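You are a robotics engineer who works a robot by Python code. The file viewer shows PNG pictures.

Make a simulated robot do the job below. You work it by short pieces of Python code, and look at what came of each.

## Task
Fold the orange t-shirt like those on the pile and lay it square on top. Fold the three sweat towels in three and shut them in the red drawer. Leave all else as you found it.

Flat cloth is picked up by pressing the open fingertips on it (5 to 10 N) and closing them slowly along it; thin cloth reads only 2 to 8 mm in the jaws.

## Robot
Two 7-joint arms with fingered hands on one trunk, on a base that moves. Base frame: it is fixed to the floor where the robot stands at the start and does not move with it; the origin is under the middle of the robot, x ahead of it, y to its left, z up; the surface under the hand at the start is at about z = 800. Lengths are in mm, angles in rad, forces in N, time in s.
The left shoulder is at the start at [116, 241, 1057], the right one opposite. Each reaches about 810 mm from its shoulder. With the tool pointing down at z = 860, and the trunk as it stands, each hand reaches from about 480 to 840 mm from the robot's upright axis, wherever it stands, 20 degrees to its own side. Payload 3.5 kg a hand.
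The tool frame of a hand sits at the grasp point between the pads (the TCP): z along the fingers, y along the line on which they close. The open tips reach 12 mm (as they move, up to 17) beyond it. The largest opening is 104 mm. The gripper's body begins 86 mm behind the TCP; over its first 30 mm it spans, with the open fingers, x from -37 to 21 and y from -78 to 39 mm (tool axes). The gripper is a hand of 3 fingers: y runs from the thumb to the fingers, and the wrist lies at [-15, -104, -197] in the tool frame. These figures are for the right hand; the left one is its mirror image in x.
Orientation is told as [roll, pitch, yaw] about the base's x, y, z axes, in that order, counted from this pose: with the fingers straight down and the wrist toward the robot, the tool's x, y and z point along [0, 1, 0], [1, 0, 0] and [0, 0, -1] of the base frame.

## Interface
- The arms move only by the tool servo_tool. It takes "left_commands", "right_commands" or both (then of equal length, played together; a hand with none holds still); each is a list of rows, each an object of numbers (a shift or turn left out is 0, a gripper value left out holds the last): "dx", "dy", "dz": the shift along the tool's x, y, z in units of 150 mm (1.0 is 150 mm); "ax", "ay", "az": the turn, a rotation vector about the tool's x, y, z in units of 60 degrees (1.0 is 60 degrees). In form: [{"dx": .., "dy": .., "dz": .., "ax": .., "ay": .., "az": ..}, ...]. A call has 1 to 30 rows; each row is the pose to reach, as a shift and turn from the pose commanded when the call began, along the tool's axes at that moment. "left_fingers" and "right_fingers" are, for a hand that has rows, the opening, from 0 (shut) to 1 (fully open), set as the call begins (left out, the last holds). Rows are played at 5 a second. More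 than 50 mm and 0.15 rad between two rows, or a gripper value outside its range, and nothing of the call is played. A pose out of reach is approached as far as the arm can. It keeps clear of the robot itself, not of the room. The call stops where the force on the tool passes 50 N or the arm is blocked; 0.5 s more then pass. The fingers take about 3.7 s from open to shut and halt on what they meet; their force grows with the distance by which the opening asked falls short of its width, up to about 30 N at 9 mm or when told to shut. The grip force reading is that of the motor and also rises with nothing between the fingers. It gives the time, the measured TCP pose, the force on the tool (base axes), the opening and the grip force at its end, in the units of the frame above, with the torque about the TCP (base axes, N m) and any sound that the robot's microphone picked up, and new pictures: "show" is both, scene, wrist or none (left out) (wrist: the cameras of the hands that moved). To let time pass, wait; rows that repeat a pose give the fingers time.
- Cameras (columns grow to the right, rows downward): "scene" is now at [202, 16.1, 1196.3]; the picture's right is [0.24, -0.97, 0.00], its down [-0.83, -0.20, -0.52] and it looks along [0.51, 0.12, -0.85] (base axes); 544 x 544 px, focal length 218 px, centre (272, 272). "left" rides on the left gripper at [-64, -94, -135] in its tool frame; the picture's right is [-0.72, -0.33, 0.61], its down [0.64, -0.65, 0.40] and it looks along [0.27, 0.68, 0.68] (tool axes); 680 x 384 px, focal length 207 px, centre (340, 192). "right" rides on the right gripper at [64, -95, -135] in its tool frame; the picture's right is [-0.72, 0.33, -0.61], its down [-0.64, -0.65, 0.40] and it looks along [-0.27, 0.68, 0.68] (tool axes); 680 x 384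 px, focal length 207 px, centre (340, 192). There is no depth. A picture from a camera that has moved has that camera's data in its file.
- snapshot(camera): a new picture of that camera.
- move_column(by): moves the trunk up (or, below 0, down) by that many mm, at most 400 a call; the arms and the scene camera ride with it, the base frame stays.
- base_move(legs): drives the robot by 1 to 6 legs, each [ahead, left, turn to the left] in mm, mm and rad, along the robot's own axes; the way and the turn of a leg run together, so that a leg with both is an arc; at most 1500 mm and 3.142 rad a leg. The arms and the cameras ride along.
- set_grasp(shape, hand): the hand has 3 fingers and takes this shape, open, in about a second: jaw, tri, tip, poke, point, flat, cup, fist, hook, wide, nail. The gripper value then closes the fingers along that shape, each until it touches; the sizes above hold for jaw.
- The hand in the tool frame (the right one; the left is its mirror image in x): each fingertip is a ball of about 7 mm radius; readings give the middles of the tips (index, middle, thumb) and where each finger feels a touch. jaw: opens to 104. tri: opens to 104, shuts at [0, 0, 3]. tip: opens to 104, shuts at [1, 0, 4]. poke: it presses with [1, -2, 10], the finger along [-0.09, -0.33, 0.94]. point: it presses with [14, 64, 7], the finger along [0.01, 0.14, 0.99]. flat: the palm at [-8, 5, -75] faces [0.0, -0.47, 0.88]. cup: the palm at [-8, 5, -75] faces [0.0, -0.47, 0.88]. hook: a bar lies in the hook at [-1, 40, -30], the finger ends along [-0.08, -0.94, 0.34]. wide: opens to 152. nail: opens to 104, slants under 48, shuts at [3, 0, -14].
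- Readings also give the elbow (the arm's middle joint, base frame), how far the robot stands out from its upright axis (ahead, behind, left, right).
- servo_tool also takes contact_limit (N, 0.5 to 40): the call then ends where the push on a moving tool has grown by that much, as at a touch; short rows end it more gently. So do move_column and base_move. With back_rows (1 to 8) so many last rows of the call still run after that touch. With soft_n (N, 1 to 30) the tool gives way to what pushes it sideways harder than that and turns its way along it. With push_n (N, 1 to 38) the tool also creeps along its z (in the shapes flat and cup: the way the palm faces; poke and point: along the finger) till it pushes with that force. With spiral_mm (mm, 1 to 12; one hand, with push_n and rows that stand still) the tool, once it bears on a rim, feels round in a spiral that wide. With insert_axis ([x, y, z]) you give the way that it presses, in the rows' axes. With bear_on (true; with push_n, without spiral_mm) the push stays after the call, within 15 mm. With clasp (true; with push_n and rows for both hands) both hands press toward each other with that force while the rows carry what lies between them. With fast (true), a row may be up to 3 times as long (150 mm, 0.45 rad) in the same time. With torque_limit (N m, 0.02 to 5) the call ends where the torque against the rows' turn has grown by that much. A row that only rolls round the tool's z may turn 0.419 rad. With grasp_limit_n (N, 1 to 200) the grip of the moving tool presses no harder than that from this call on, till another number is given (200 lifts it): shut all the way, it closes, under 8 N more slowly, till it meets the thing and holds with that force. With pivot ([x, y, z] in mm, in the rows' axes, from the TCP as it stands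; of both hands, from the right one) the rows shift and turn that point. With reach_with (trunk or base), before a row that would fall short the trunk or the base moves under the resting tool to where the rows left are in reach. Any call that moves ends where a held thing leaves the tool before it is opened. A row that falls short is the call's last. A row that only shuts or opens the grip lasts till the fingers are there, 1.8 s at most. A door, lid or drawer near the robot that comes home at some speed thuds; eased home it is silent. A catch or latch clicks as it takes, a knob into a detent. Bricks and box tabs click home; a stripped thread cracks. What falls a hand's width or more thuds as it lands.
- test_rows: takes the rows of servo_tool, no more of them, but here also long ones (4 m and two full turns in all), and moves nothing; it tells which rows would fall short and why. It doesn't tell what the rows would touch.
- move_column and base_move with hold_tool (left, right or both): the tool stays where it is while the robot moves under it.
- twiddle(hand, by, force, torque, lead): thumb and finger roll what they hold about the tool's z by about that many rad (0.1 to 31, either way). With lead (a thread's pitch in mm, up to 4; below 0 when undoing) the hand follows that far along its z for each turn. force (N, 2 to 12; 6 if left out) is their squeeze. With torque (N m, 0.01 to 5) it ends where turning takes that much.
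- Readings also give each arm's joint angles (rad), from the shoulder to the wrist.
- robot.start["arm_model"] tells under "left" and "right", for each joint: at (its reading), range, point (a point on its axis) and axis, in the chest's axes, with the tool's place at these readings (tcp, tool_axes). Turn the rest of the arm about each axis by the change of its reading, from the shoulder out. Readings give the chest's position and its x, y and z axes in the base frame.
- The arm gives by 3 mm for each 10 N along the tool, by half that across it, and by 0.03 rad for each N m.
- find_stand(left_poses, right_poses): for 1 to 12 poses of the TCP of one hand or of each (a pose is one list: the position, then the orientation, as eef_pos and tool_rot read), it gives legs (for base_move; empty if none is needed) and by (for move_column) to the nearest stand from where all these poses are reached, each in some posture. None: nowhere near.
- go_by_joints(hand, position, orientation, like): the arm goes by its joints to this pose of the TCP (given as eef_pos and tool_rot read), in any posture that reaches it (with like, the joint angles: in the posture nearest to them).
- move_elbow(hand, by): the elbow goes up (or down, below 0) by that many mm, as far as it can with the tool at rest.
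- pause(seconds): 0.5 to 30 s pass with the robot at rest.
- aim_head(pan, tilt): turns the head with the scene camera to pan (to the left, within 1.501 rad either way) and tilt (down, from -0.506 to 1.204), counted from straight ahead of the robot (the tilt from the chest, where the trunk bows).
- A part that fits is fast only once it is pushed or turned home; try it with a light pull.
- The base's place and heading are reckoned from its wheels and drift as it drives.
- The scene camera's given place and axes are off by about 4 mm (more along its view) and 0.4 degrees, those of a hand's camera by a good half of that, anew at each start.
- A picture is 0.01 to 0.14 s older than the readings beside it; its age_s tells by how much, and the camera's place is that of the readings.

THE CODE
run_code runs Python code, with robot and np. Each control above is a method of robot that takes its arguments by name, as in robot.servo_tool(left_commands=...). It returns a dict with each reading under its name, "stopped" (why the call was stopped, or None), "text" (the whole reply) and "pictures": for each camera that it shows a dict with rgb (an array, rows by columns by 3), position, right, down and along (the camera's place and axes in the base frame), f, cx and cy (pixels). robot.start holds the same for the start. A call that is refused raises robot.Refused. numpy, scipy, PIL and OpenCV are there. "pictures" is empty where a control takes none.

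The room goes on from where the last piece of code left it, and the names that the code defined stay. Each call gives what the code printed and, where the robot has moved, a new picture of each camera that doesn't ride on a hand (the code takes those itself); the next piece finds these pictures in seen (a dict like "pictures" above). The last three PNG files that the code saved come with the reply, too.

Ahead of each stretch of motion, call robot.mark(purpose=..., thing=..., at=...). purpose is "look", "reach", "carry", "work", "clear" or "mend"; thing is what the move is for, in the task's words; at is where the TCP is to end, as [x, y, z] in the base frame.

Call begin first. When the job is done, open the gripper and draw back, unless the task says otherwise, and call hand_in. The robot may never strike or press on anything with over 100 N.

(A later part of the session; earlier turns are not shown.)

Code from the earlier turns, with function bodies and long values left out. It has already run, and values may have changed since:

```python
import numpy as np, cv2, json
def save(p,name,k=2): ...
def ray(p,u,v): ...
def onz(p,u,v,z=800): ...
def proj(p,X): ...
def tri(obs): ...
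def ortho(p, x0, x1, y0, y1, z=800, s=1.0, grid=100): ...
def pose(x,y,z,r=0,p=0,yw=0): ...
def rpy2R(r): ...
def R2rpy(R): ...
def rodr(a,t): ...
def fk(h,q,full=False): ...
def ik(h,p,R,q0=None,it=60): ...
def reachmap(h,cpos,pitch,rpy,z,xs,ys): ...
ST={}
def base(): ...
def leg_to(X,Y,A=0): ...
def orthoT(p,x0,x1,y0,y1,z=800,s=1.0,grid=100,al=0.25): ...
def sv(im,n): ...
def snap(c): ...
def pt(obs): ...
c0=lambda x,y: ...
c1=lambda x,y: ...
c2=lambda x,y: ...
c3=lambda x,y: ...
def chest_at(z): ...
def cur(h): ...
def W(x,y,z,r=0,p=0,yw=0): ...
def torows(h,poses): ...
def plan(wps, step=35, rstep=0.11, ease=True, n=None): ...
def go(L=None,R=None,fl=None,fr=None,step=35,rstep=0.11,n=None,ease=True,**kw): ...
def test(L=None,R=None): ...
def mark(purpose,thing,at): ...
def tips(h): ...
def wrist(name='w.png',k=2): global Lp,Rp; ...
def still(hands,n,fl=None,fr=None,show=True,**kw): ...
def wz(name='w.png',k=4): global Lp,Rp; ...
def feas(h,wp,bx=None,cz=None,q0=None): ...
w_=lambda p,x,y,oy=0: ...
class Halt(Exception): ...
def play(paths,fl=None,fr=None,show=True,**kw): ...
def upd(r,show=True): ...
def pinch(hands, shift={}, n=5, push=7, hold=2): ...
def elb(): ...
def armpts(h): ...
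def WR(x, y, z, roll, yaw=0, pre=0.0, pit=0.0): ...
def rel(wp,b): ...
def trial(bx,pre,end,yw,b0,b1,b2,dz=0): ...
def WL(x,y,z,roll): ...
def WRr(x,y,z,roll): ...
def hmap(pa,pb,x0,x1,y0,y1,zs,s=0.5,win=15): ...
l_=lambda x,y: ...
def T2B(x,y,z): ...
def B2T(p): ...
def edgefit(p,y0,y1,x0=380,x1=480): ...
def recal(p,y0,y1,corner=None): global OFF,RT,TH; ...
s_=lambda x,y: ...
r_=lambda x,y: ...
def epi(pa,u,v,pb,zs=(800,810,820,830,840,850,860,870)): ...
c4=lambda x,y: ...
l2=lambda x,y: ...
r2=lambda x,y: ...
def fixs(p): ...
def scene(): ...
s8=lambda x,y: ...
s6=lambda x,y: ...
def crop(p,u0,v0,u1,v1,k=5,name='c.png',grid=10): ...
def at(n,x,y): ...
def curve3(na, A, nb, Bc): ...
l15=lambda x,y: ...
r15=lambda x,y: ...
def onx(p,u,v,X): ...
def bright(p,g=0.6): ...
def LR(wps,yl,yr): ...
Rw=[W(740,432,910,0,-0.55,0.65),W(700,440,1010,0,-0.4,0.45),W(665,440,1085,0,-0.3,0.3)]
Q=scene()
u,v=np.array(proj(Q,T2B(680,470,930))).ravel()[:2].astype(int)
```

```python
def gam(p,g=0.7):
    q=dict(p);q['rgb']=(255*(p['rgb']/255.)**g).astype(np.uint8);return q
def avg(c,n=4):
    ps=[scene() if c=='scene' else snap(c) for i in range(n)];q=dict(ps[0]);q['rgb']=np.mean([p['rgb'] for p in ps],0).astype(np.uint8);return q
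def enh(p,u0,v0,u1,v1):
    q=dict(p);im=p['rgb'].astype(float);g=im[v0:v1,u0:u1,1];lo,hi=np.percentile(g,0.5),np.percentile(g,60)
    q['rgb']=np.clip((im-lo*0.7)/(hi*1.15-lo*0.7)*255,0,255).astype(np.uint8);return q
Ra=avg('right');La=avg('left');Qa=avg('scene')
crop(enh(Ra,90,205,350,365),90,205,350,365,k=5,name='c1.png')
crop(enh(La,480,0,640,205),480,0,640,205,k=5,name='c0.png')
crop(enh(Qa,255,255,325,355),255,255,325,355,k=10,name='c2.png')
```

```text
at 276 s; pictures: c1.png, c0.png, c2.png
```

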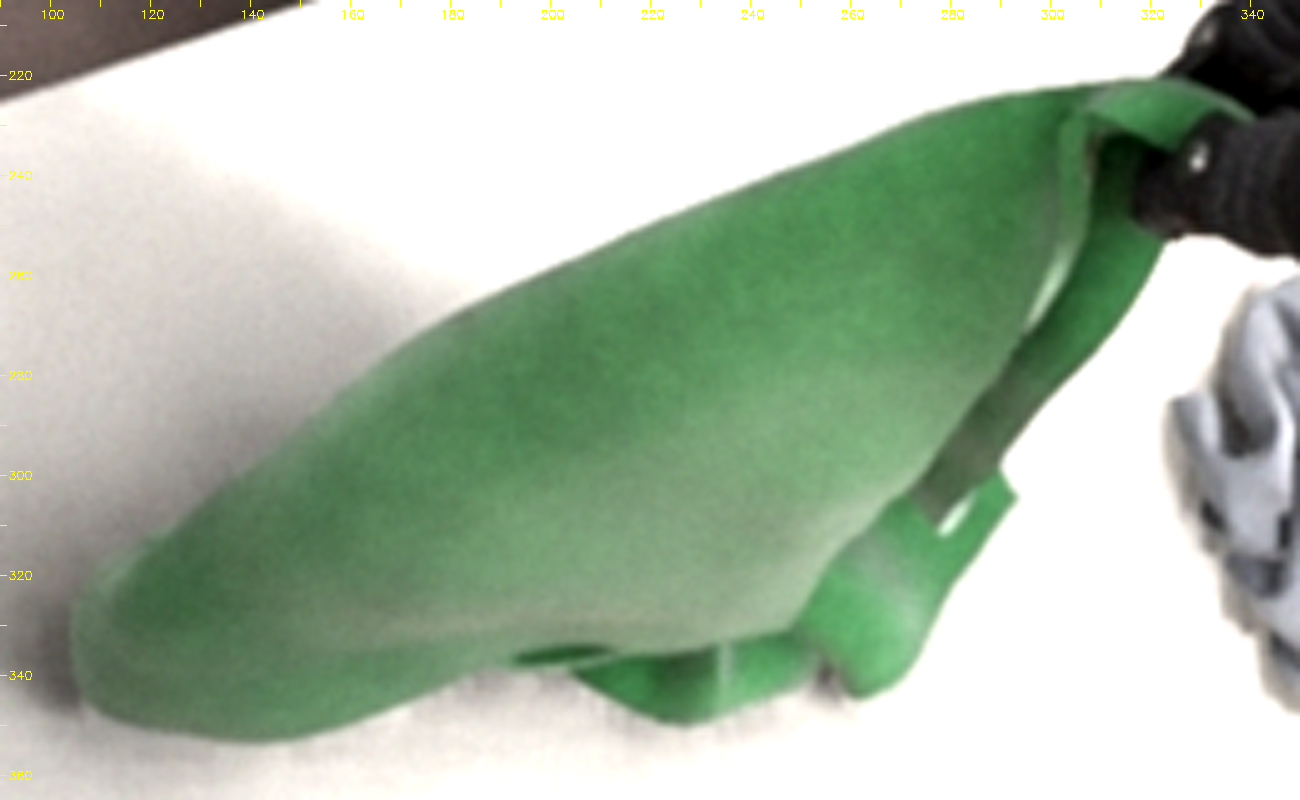

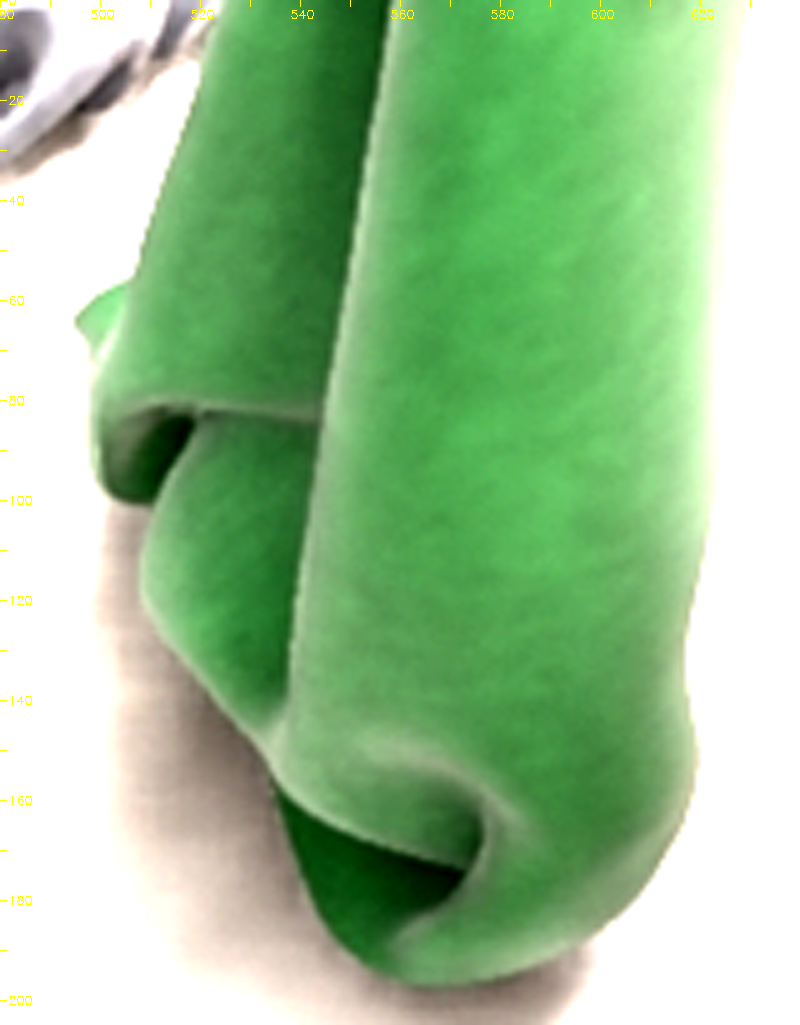

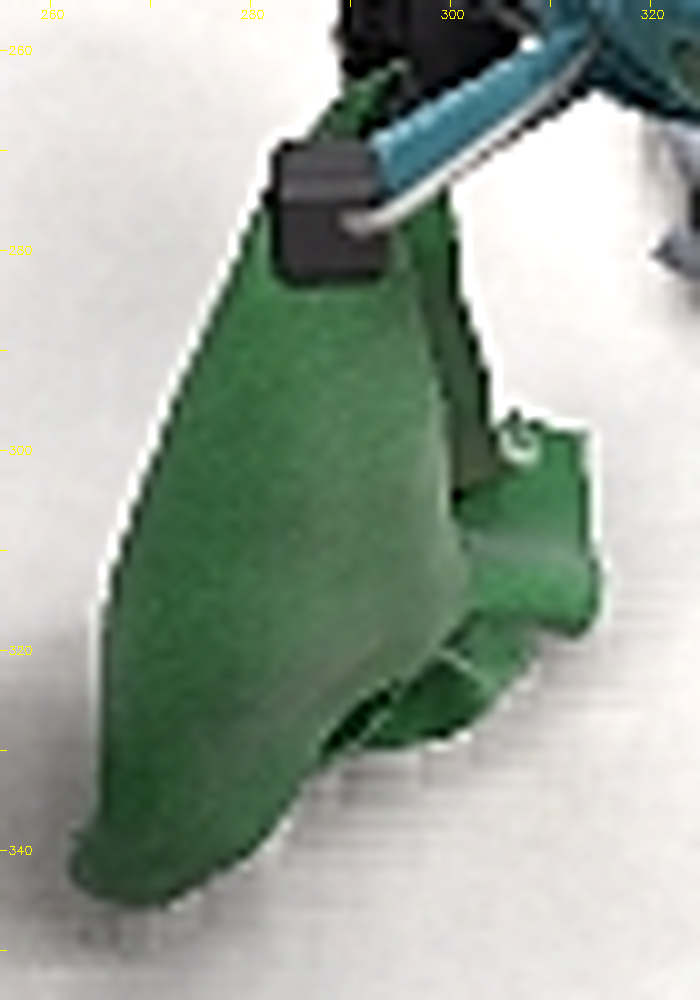

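```python
Bp=cur('right')[0]
X,e=pt([at('c2',468,590),at('c1',795,625)]);print(X,e,np.linalg.norm(X-Bp))
eR=[(1075,200),(1020,340),(920,475),(840,555),(795,622),(700,642),(600,650),(500,668),(400,705),(270,740),(130,725),(72,650)]
eS=[(400,230),(425,320),(445,420),(450,500),(468,590),(440,640),(380,695),(320,755),(270,845),(150,905),(75,880)]
for X,e in curve3('c1',eR,'c2',eS): print(X,e,round(np.linalg.norm(np.array(X)-Bp)))
for nm,a,b in [('bottom',(440,985),(130,900)),('loop',(390,945),(85,850))]:
    X,e=pt([at('c0',*a),at('c2',*b)]);print(nm,X,e,np.linalg.norm(X-Bp))
print(pt([at('c1',1015,495),at('c2',590,432)]),pt([at('c1',1015,495),at('c2',590,432),at('c0',76,322)]))
```

```text
[672.1 401.8 872.5] [array([ 0.5, -0.2]), array([-1.2, -0.5])] 215.95040348977582
[622.0, 446.0, 1085.0] 15.2 43
[651.0, 434.0, 1034.0] 0.0 53
[654.0, 422.0, 984.0] 0.0 103
[658.0, 415.0, 936.0] 0.0 151
[639.0, 415.0, 944.0] 0.0 145
[662.0, 413.0, 854.0] 0.0 232
[649.0, 430.0, 845.0] 0.1 241
[633.0, 444.0, 844.0] 0.0 243
[615.0, 454.0, 845.0] 0.1 245
[600.0, 467.0, 833.0] 0.0 261
[587.0, 488.0, 834.0] 0.4 267
[589.0, 510.0, 824.0] 0.1 280
bottom [603.9 509.1 785.4] [array([-1.5, -3.9]), array([-1. ,  1.2])] 313.0646081893084
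loop [607.9 520.3 814.5] [array([-0.2, -0.5]), array([-0.1,  0.2])] 287.4397109374326
(array([805.1, 345. , 791.9]), [array([ 1., -0.]), array([-0.4,  0.4])]) (array([809.2, 343.8, 787.4]), [array([ 1.1, -0.4]), array([-0.3,  0.3]), array([0.4, 0.2])])
at 276 s; pictures: none, as the robot has not moved
```

```python
print(ST['trunk travel left (down, up)'],ST['chest position'])
mark('work','green sweat towel',(665,440,1265))
upd(robot.move_column(by=180))
Ra=avg('right');La=avg('left');Qa=avg('scene')
sv(np.vstack([cv2.resize(gam(q)['rgb'],None,fx=2,fy=2,interpolation=cv2.INTER_CUBIC) for q in (La,Ra)]),'w.png')
u,v=np.array(proj(Qa,T2B(665,450,1020))).ravel()[:2].astype(int)
crop(gam(Qa),u-60,v-70,u+60,v+60,k=8,name='c2.png')
```

```text
[-367.0, 387.0] [315.2, 376.8, 1273.3]
t 278.5 | l [ 657.3  695.1 1163.5] [-0.   0.  -0.2] F[0.1, -0.5, 0.2] gap 47.4 gf 0 | r [ 665.2  440.9 1264.4] [-0.  -0.3  0.3] F[-0.9, 1.0, -0.5] gap 0.0 gf 30 {'stops so far': 1}
at 280 s; pictures: scene, w.png, c2.png
```

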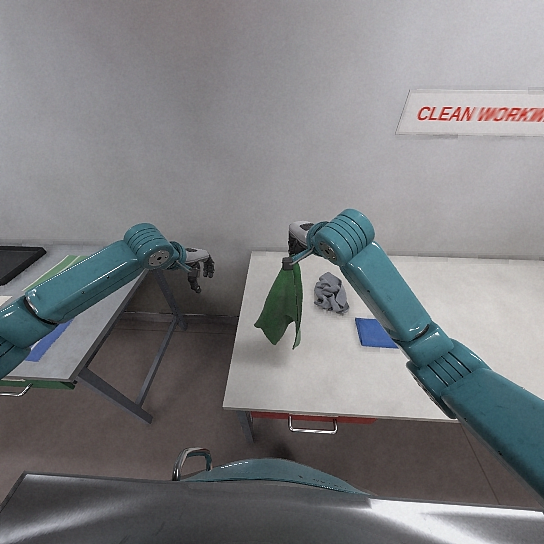

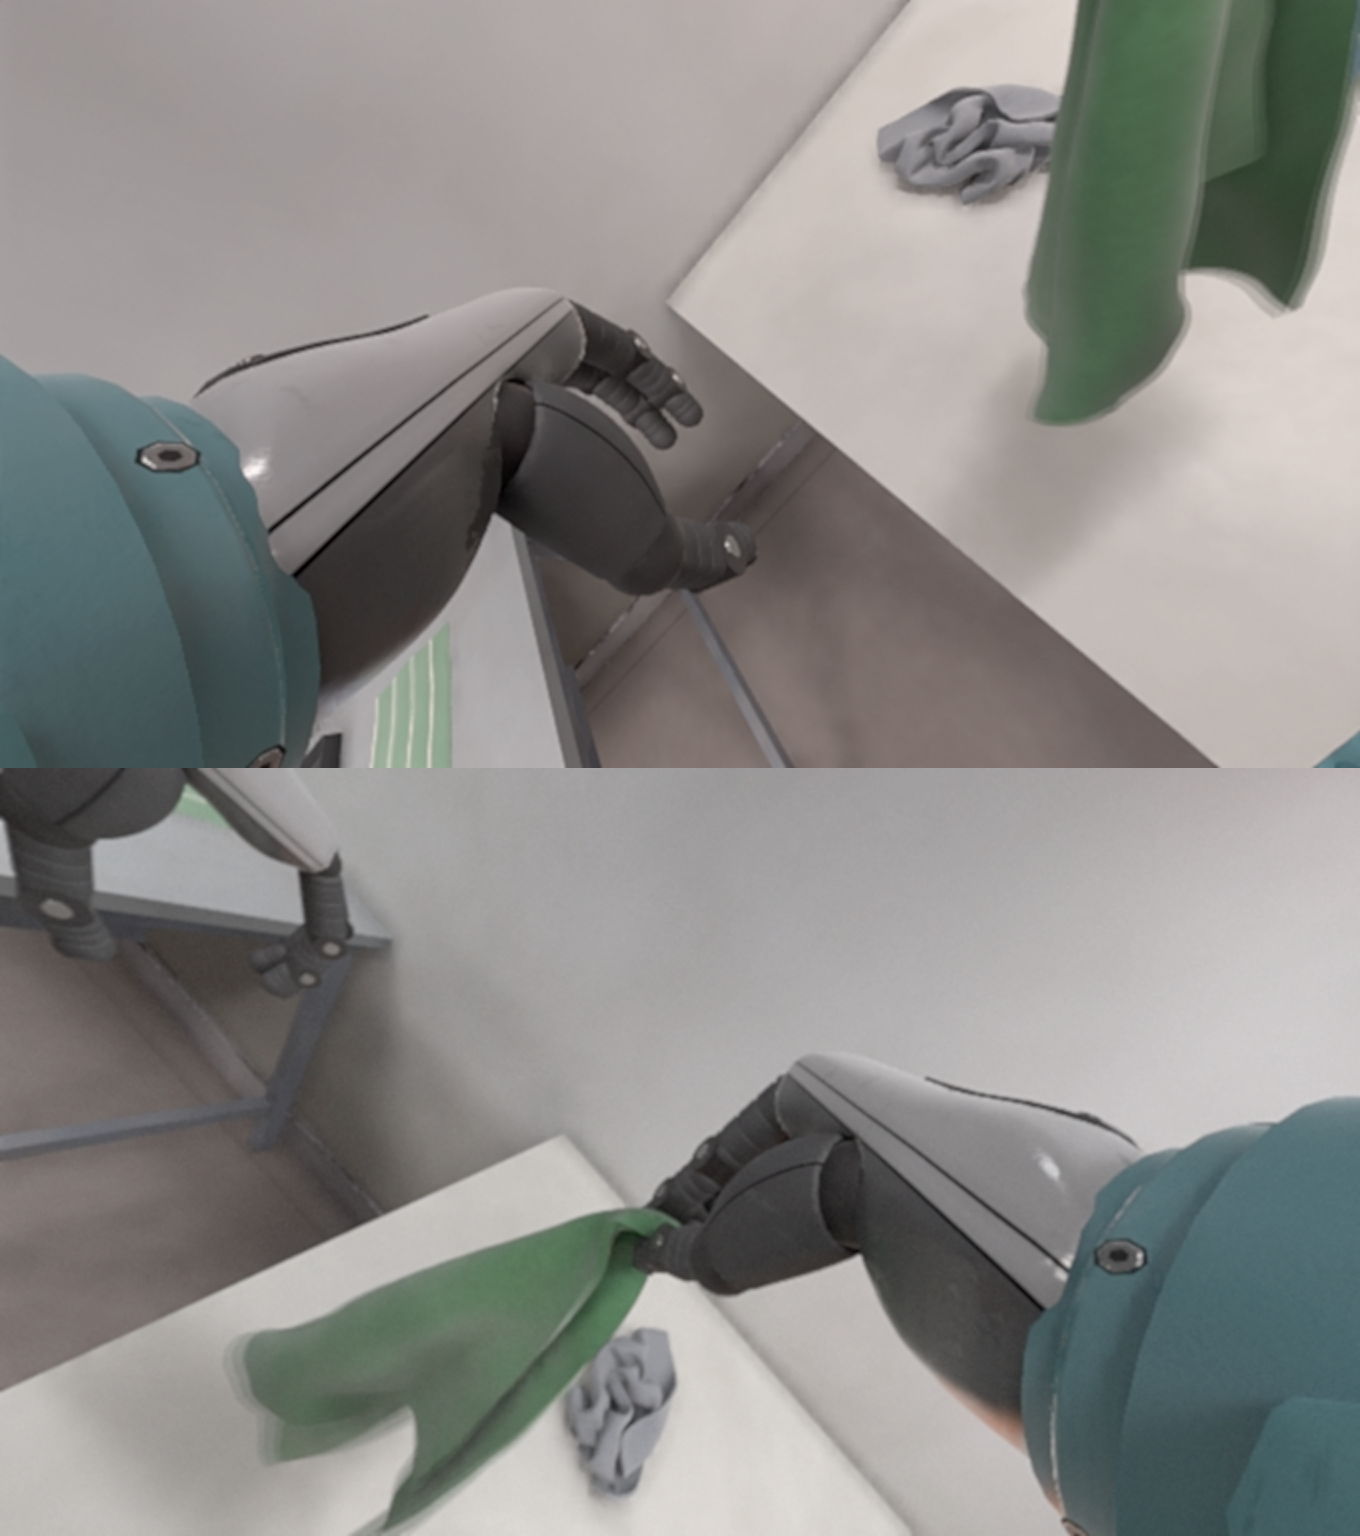

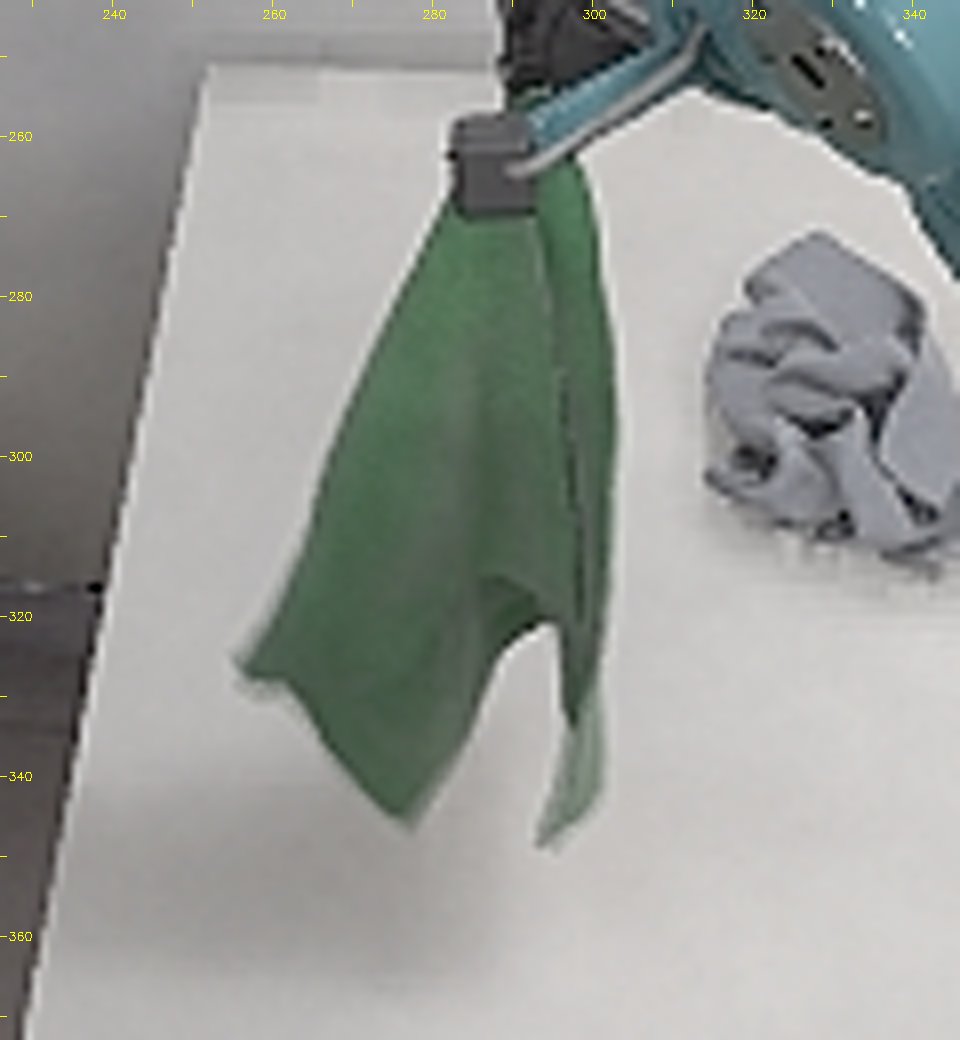

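```python
import time
time.sleep(2)
Ra=avg('right',2);La=avg('left',2);Qa=avg('scene',3)
crop(enh(Ra,100,215,350,384),100,215,350,384,k=5,name='c1.png')
crop(gam(La,0.6),500,0,680,220,k=5,name='c0.png')
crop(gam(Qa,0.6),250,250,315,355,k=10,name='c2.png')
```

```text
at 284 s; pictures: c1.png, c0.png, c2.png
```

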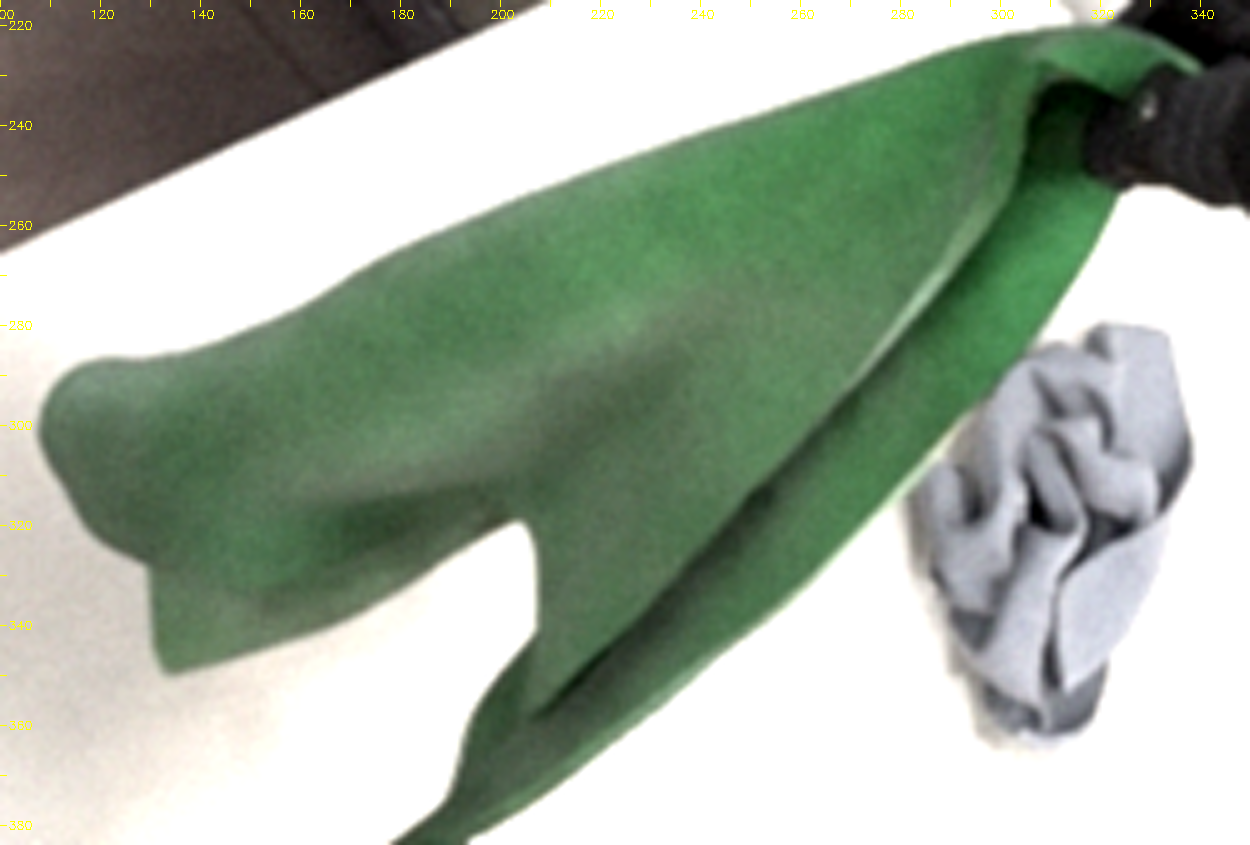

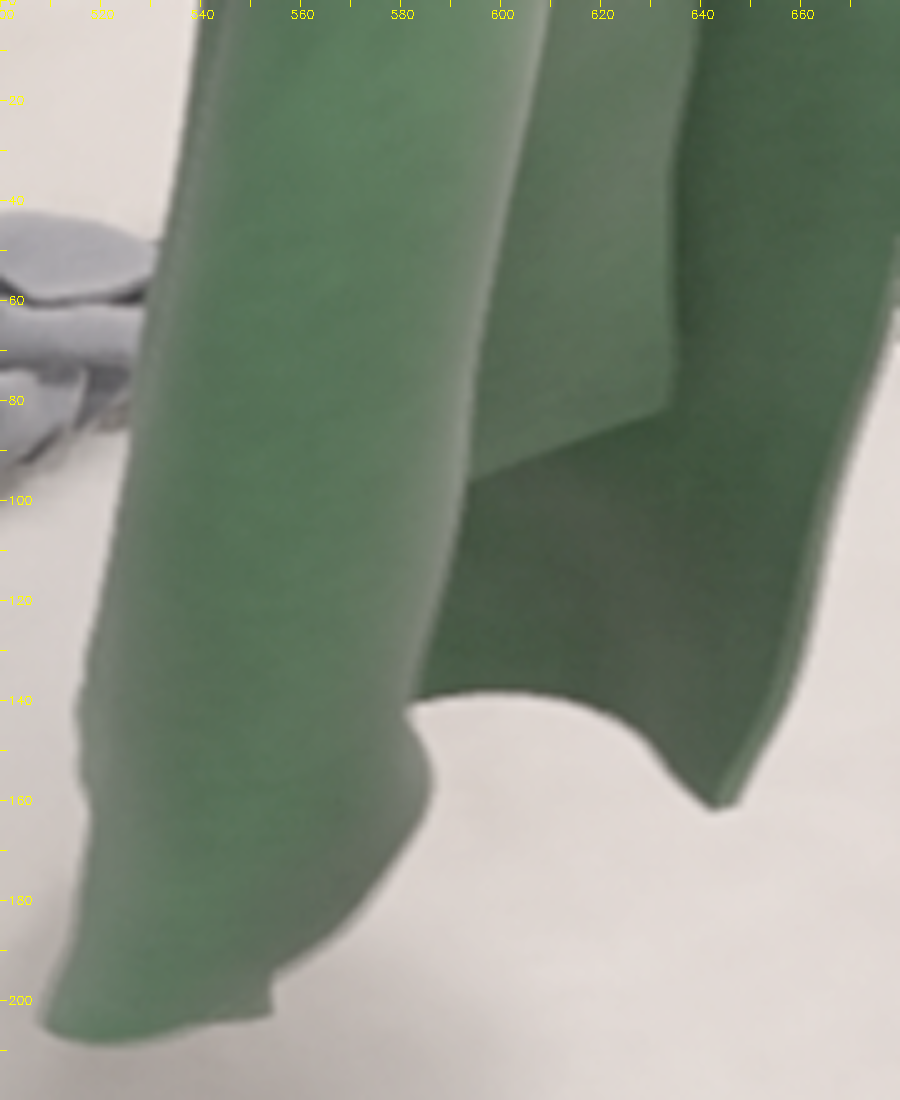

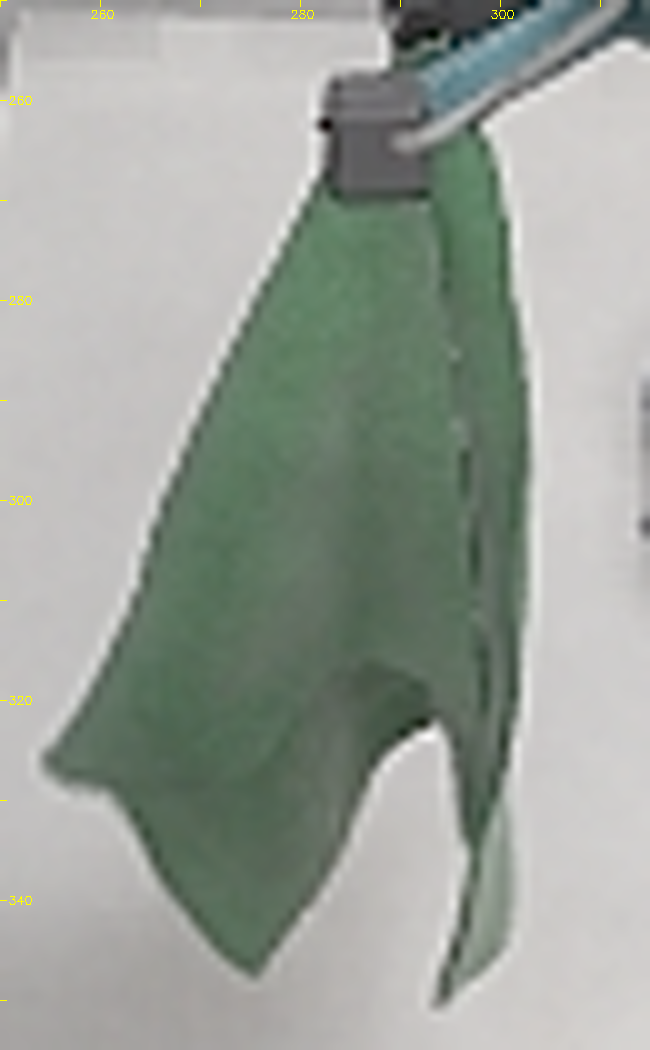

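```python
Bp=cur('right')[0]
X,e=pt([at('c0',672,405),at('c1',530,722)]);print('A',X,e,np.linalg.norm(X-Bp));A=X
print(proj(Qa,T2B(*A)))
X,e=pt([at('c0',273,1013),at('c1',168,672),at('c2',255,978)]);print('opp',X,e,np.linalg.norm(X-Bp))
X,e=pt([at('c0',722,810),at('c2',440,1005)]);print('C',X,e,np.linalg.norm(X-Bp))
print('short edge',curve3('c0',[(698,5),(680,130),(678,280),(678,360)],'c1',[(1020,170),(860,385),(750,495),(640,615),(530,722)]))
print('long edge',curve3('c0',[(620,425),(550,450),(475,480)],'c1',[(530,722),(535,630),(537,560),(522,520),(460,555),(380,598),(300,640)]))
print('back panel edge',curve3('c0',[(895,280),(835,480),(800,660),(740,800)],'c2',[(495,160),(520,300),(530,450),(520,700),(495,820),(470,900),(440,1005)]))
print('front bulge',pt([at('c1',45,400),at('c2',45,762)]),pt([at('c0',40,1020),at('c2',45,762)]))
```

```text
A [ 622.1  415.3 1038.2] [array([-5.2, -1.8]), array([-3.8,  3.5])] 231.68488117994764
[297.766278   321.52294651]
opp [625.7 483.8 856.8] [array([-1.9, -1.7]), array([-2.2,  1.6]), array([-0.2,  0.2])] 411.75281137991476
C [581.1 421.6 927. ] [array([-0.8, -1.9]), array([-0.4,  0.6])] 348.2565609071917
short edge [([631.0, 425.0, 1120.0], 0.2), ([629.0, 422.0, 1098.0], 0.0), ([623.0, 419.0, 1068.0], 0.1), ([621.0, 417.0, 1049.0], 4.4)]
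long edge [([610.0, 459.0, 1081.0], 0.0), ([618.0, 458.0, 1072.0], 0.0), ([640.0, 420.0, 1016.0], 0.2)]
back panel edge [([603.0, 407.0, 1057.0], 0.1), ([596.0, 410.0, 1016.0], 0.1), ([585.0, 416.0, 974.0], 0.1), ([579.0, 422.0, 932.0], 2.0)]
front bulge (array([ 607.9,  546.3, 1020. ]), [array([-1. , -3.8]), array([1.3, 0.6])]) (array([636.7, 556.4, 977.1]), [array([-0.1, -0.5]), array([-0.1,  0.1])])
at 284 s; pictures: none, as the robot has not moved
```

```python
print(ST['chest position'],ST['right_joint angles'],[j['range'] for j in robot.start['arm_model']['right']['joints']] if 'joints' in robot.start['arm_model']['right'] else robot.start['arm_model']['right'].keys())
for r,p,yw in [(-0.3,0,0),(-0.6,0,0),(-0.6,0.2,0),(-0.6,0,-0.4),(-0.8,0.1,-0.3),(-0.4,0.3,-0.5),(0,0,-0.8)]:
    print((r,p,yw),feas('right',[W(650,330,1270,r,p,yw)]),feas('right',[W(600,250,1270,r,p,yw)]),feas('right',[W(680,250,1270,r,p,yw)]))
for yw in [0,0.4,0.8,1.2,1.57]:
    print(yw,[feas('left',[W(620,400,1030,r,0,yw)]) for r in (-0.7,-1.05,-1.4)])
```

```text
[293.0, 385.9, 1453.7] [0.791, 0.18, -0.686, 1.874, 0.223, -1.491, 0.532] dict_keys(['at', 'range', 'point', 'axis', 'slides', 'tcp', 'tool_axes', 'A', 'P'])
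(-0.3, 0, 0) ok(1.57) ok(1.91) ok(1.51)
(-0.6, 0, 0) ok(1.46) ok(1.85) ok(1.45)
(-0.6, 0.2, 0) ok(1.25) ok(1.68) ok(1.23)
(-0.6, 0, -0.4) ok(1.08) ok(1.58) ok(1.09)
(-0.8, 0.1, -0.3) ok(0.91) ok(1.48) ok(0.94)
(-0.4, 0.3, -0.5) ok(0.85) ok(1.39) ok(0.74)
(0, 0, -0.8) ok(1.42) ok(1.79) ok(1.37)
0 ['ok(1.14)', 'ok(0.96)', 'ok(0.35)']
0.4 ['ok(1.23)', 'ok(1.17)', 'ok(0.85)']
0.8 ['ok(1.10)', 'ok(1.09)', 'ok(0.77)']
1.2 ['ok(0.66)', 'NO(6)', 'NO(65)']
1.57 ['NO(50)', 'NO(63)', 'NO(112)']
at 284 s; pictures: none, as the robot has not moved
```

```python
Rw=[W(640,330,1275,-0.6,0.1,-0.4)];Lw=[W(540,540,1070,-0.75,0,0.3)]
test(Lw,Rw)
mark('reach','green sweat towel',(590,400,1030))
go(Lw,Rw,fl=0.36,n=14)
def look3(k=2,wait=2.5):
    global Ra,La,Qa,Lp,Rp
    time.sleep(wait)
    Rp=Ra=snap('right');Lp=La=snap('left');Qa=scene()
    sv(np.vstack([cv2.resize(gam(q)['rgb'],None,fx=k,fy=k,interpolation=cv2.INTER_CUBIC) for q in (La,Ra)]),'w.png')
look3()
u,v=np.array(proj(Qa,T2B(640,350,1030))).ravel()[:2].astype(int)
crop(gam(Qa),u-70,v-70,u+60,v+60,k=8,name='c2.png')
print(elb())
```

```text
every row is in reach
left fingertips at the last pose, as now bent (base frame): [[721.0, 283.0, 1072.0], [722.0, 296.0, 1061.0], [658.0, 294.0, 1069.0]]
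right fingertips at the last pose, as now bent (base frame): [[708.0, 62.0, 1269.0], [698.0, 53.0, 1278.0], [696.0, 67.0, 1274.0]]
t 290.5 | l [ 540.2  539.4 1071.1] [-0.75 -0.01  0.3 ] F[-0.5, 0.9, 0.4] gap 38.4 gf 0 | r [ 640.3  329.9 1276.1] [-0.6   0.11 -0.4 ] F[3.9, -0.3, -0.8] gap 0.0 gf 30 {'stops so far': 1}
left elbow [ 209.  853. 1188.] [0.131, 0.539, -0.761, 2.044, 0.003, -0.88, 1.571]
right elbow [ 459.  213. 1462.] [1.616, 0.168, -1.606, 1.312, 0.972, -2.011, 1.171]
None
at 293 s; pictures: scene, w.png, c2.png
```

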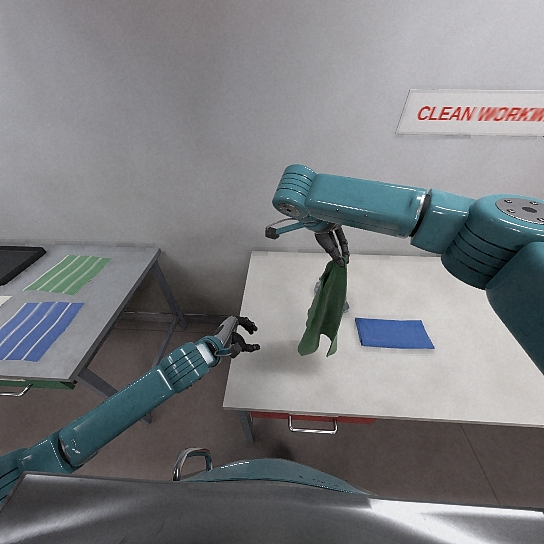

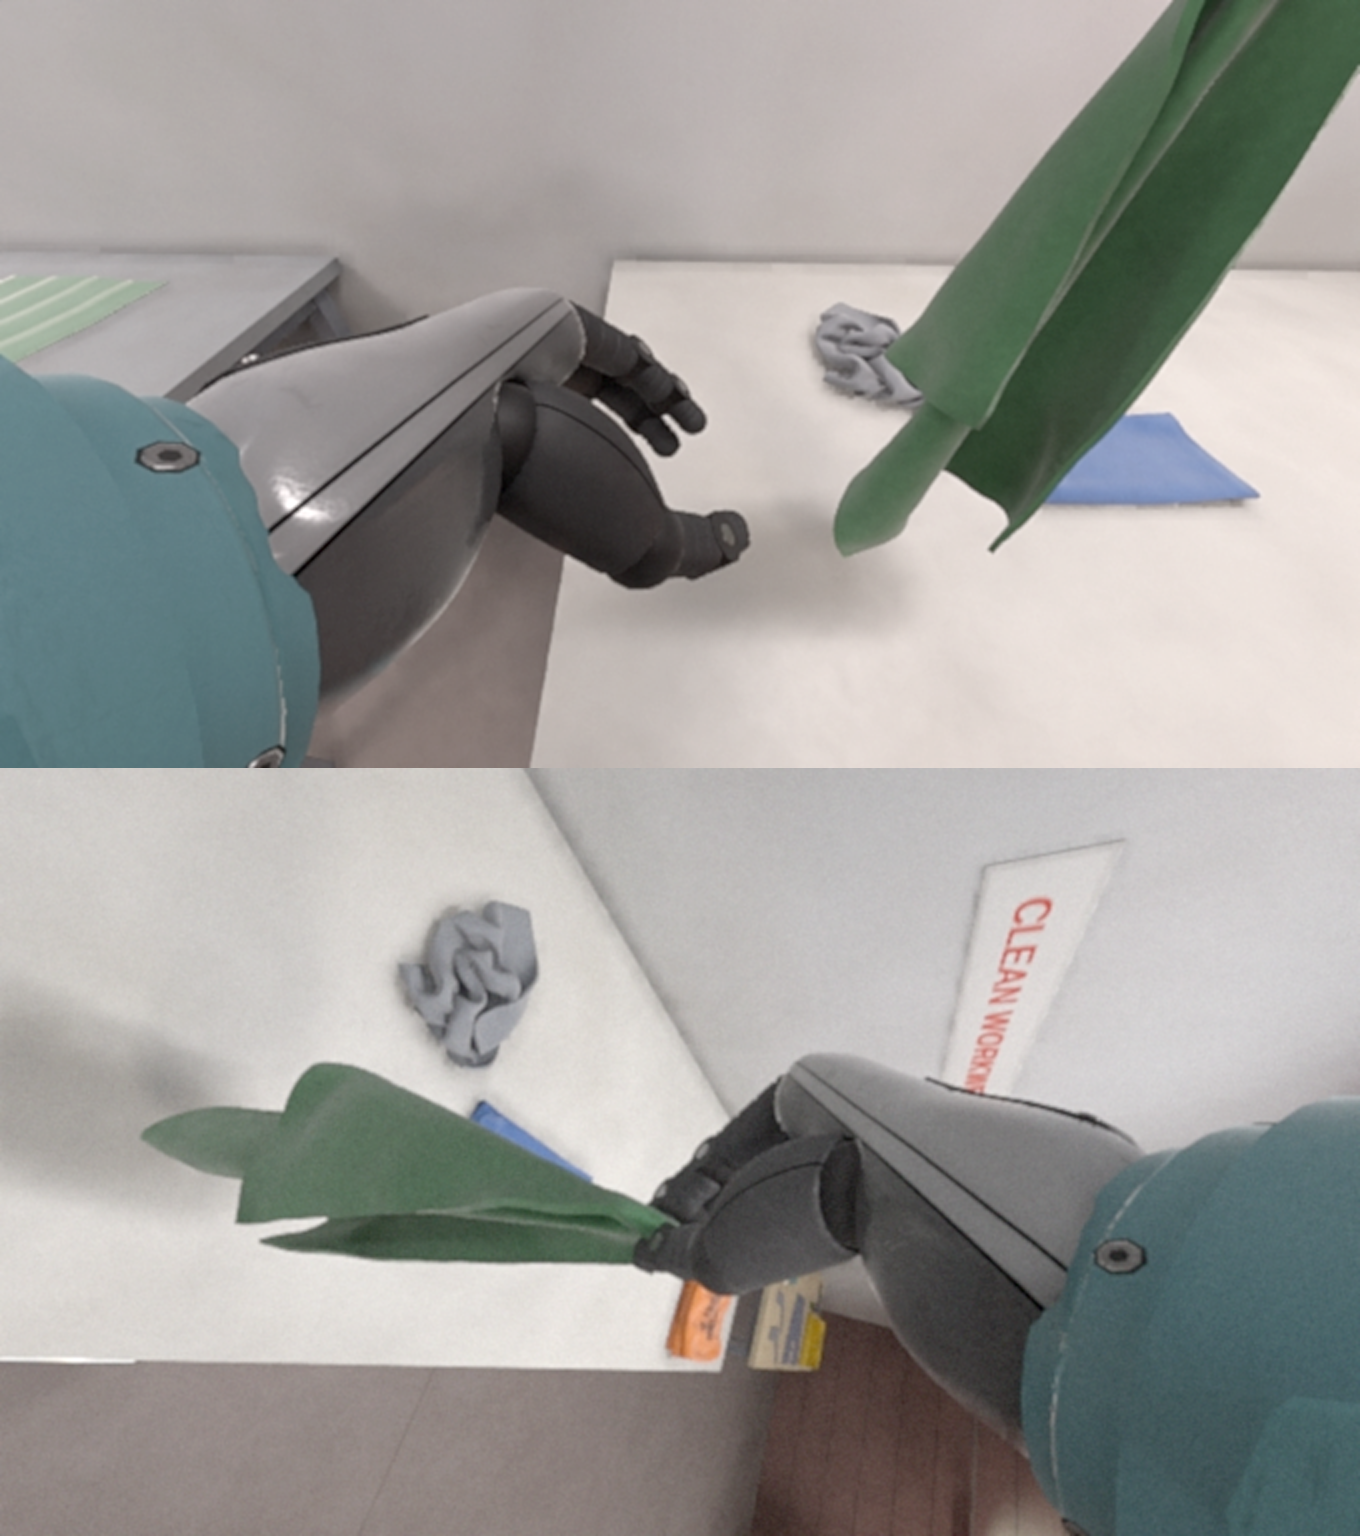

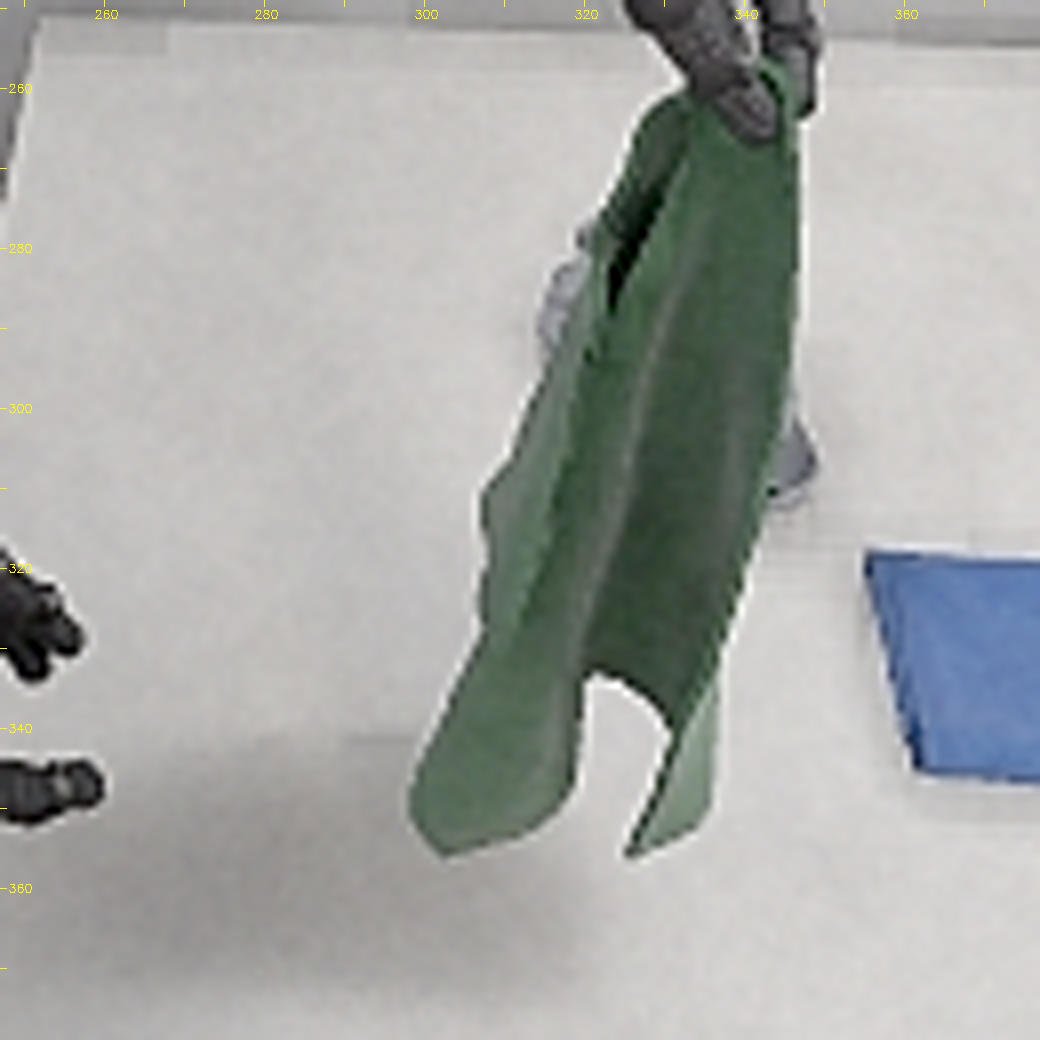

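```python
look3(wait=2.5)
crop(gam(La,0.6),400,90,580,290,k=5,name='c0.png')
crop(gam(Ra,0.6),60,135,260,260,k=6,name='c1.png')
```

```text
at 296 s; pictures: w.png, c0.png, c1.png
```

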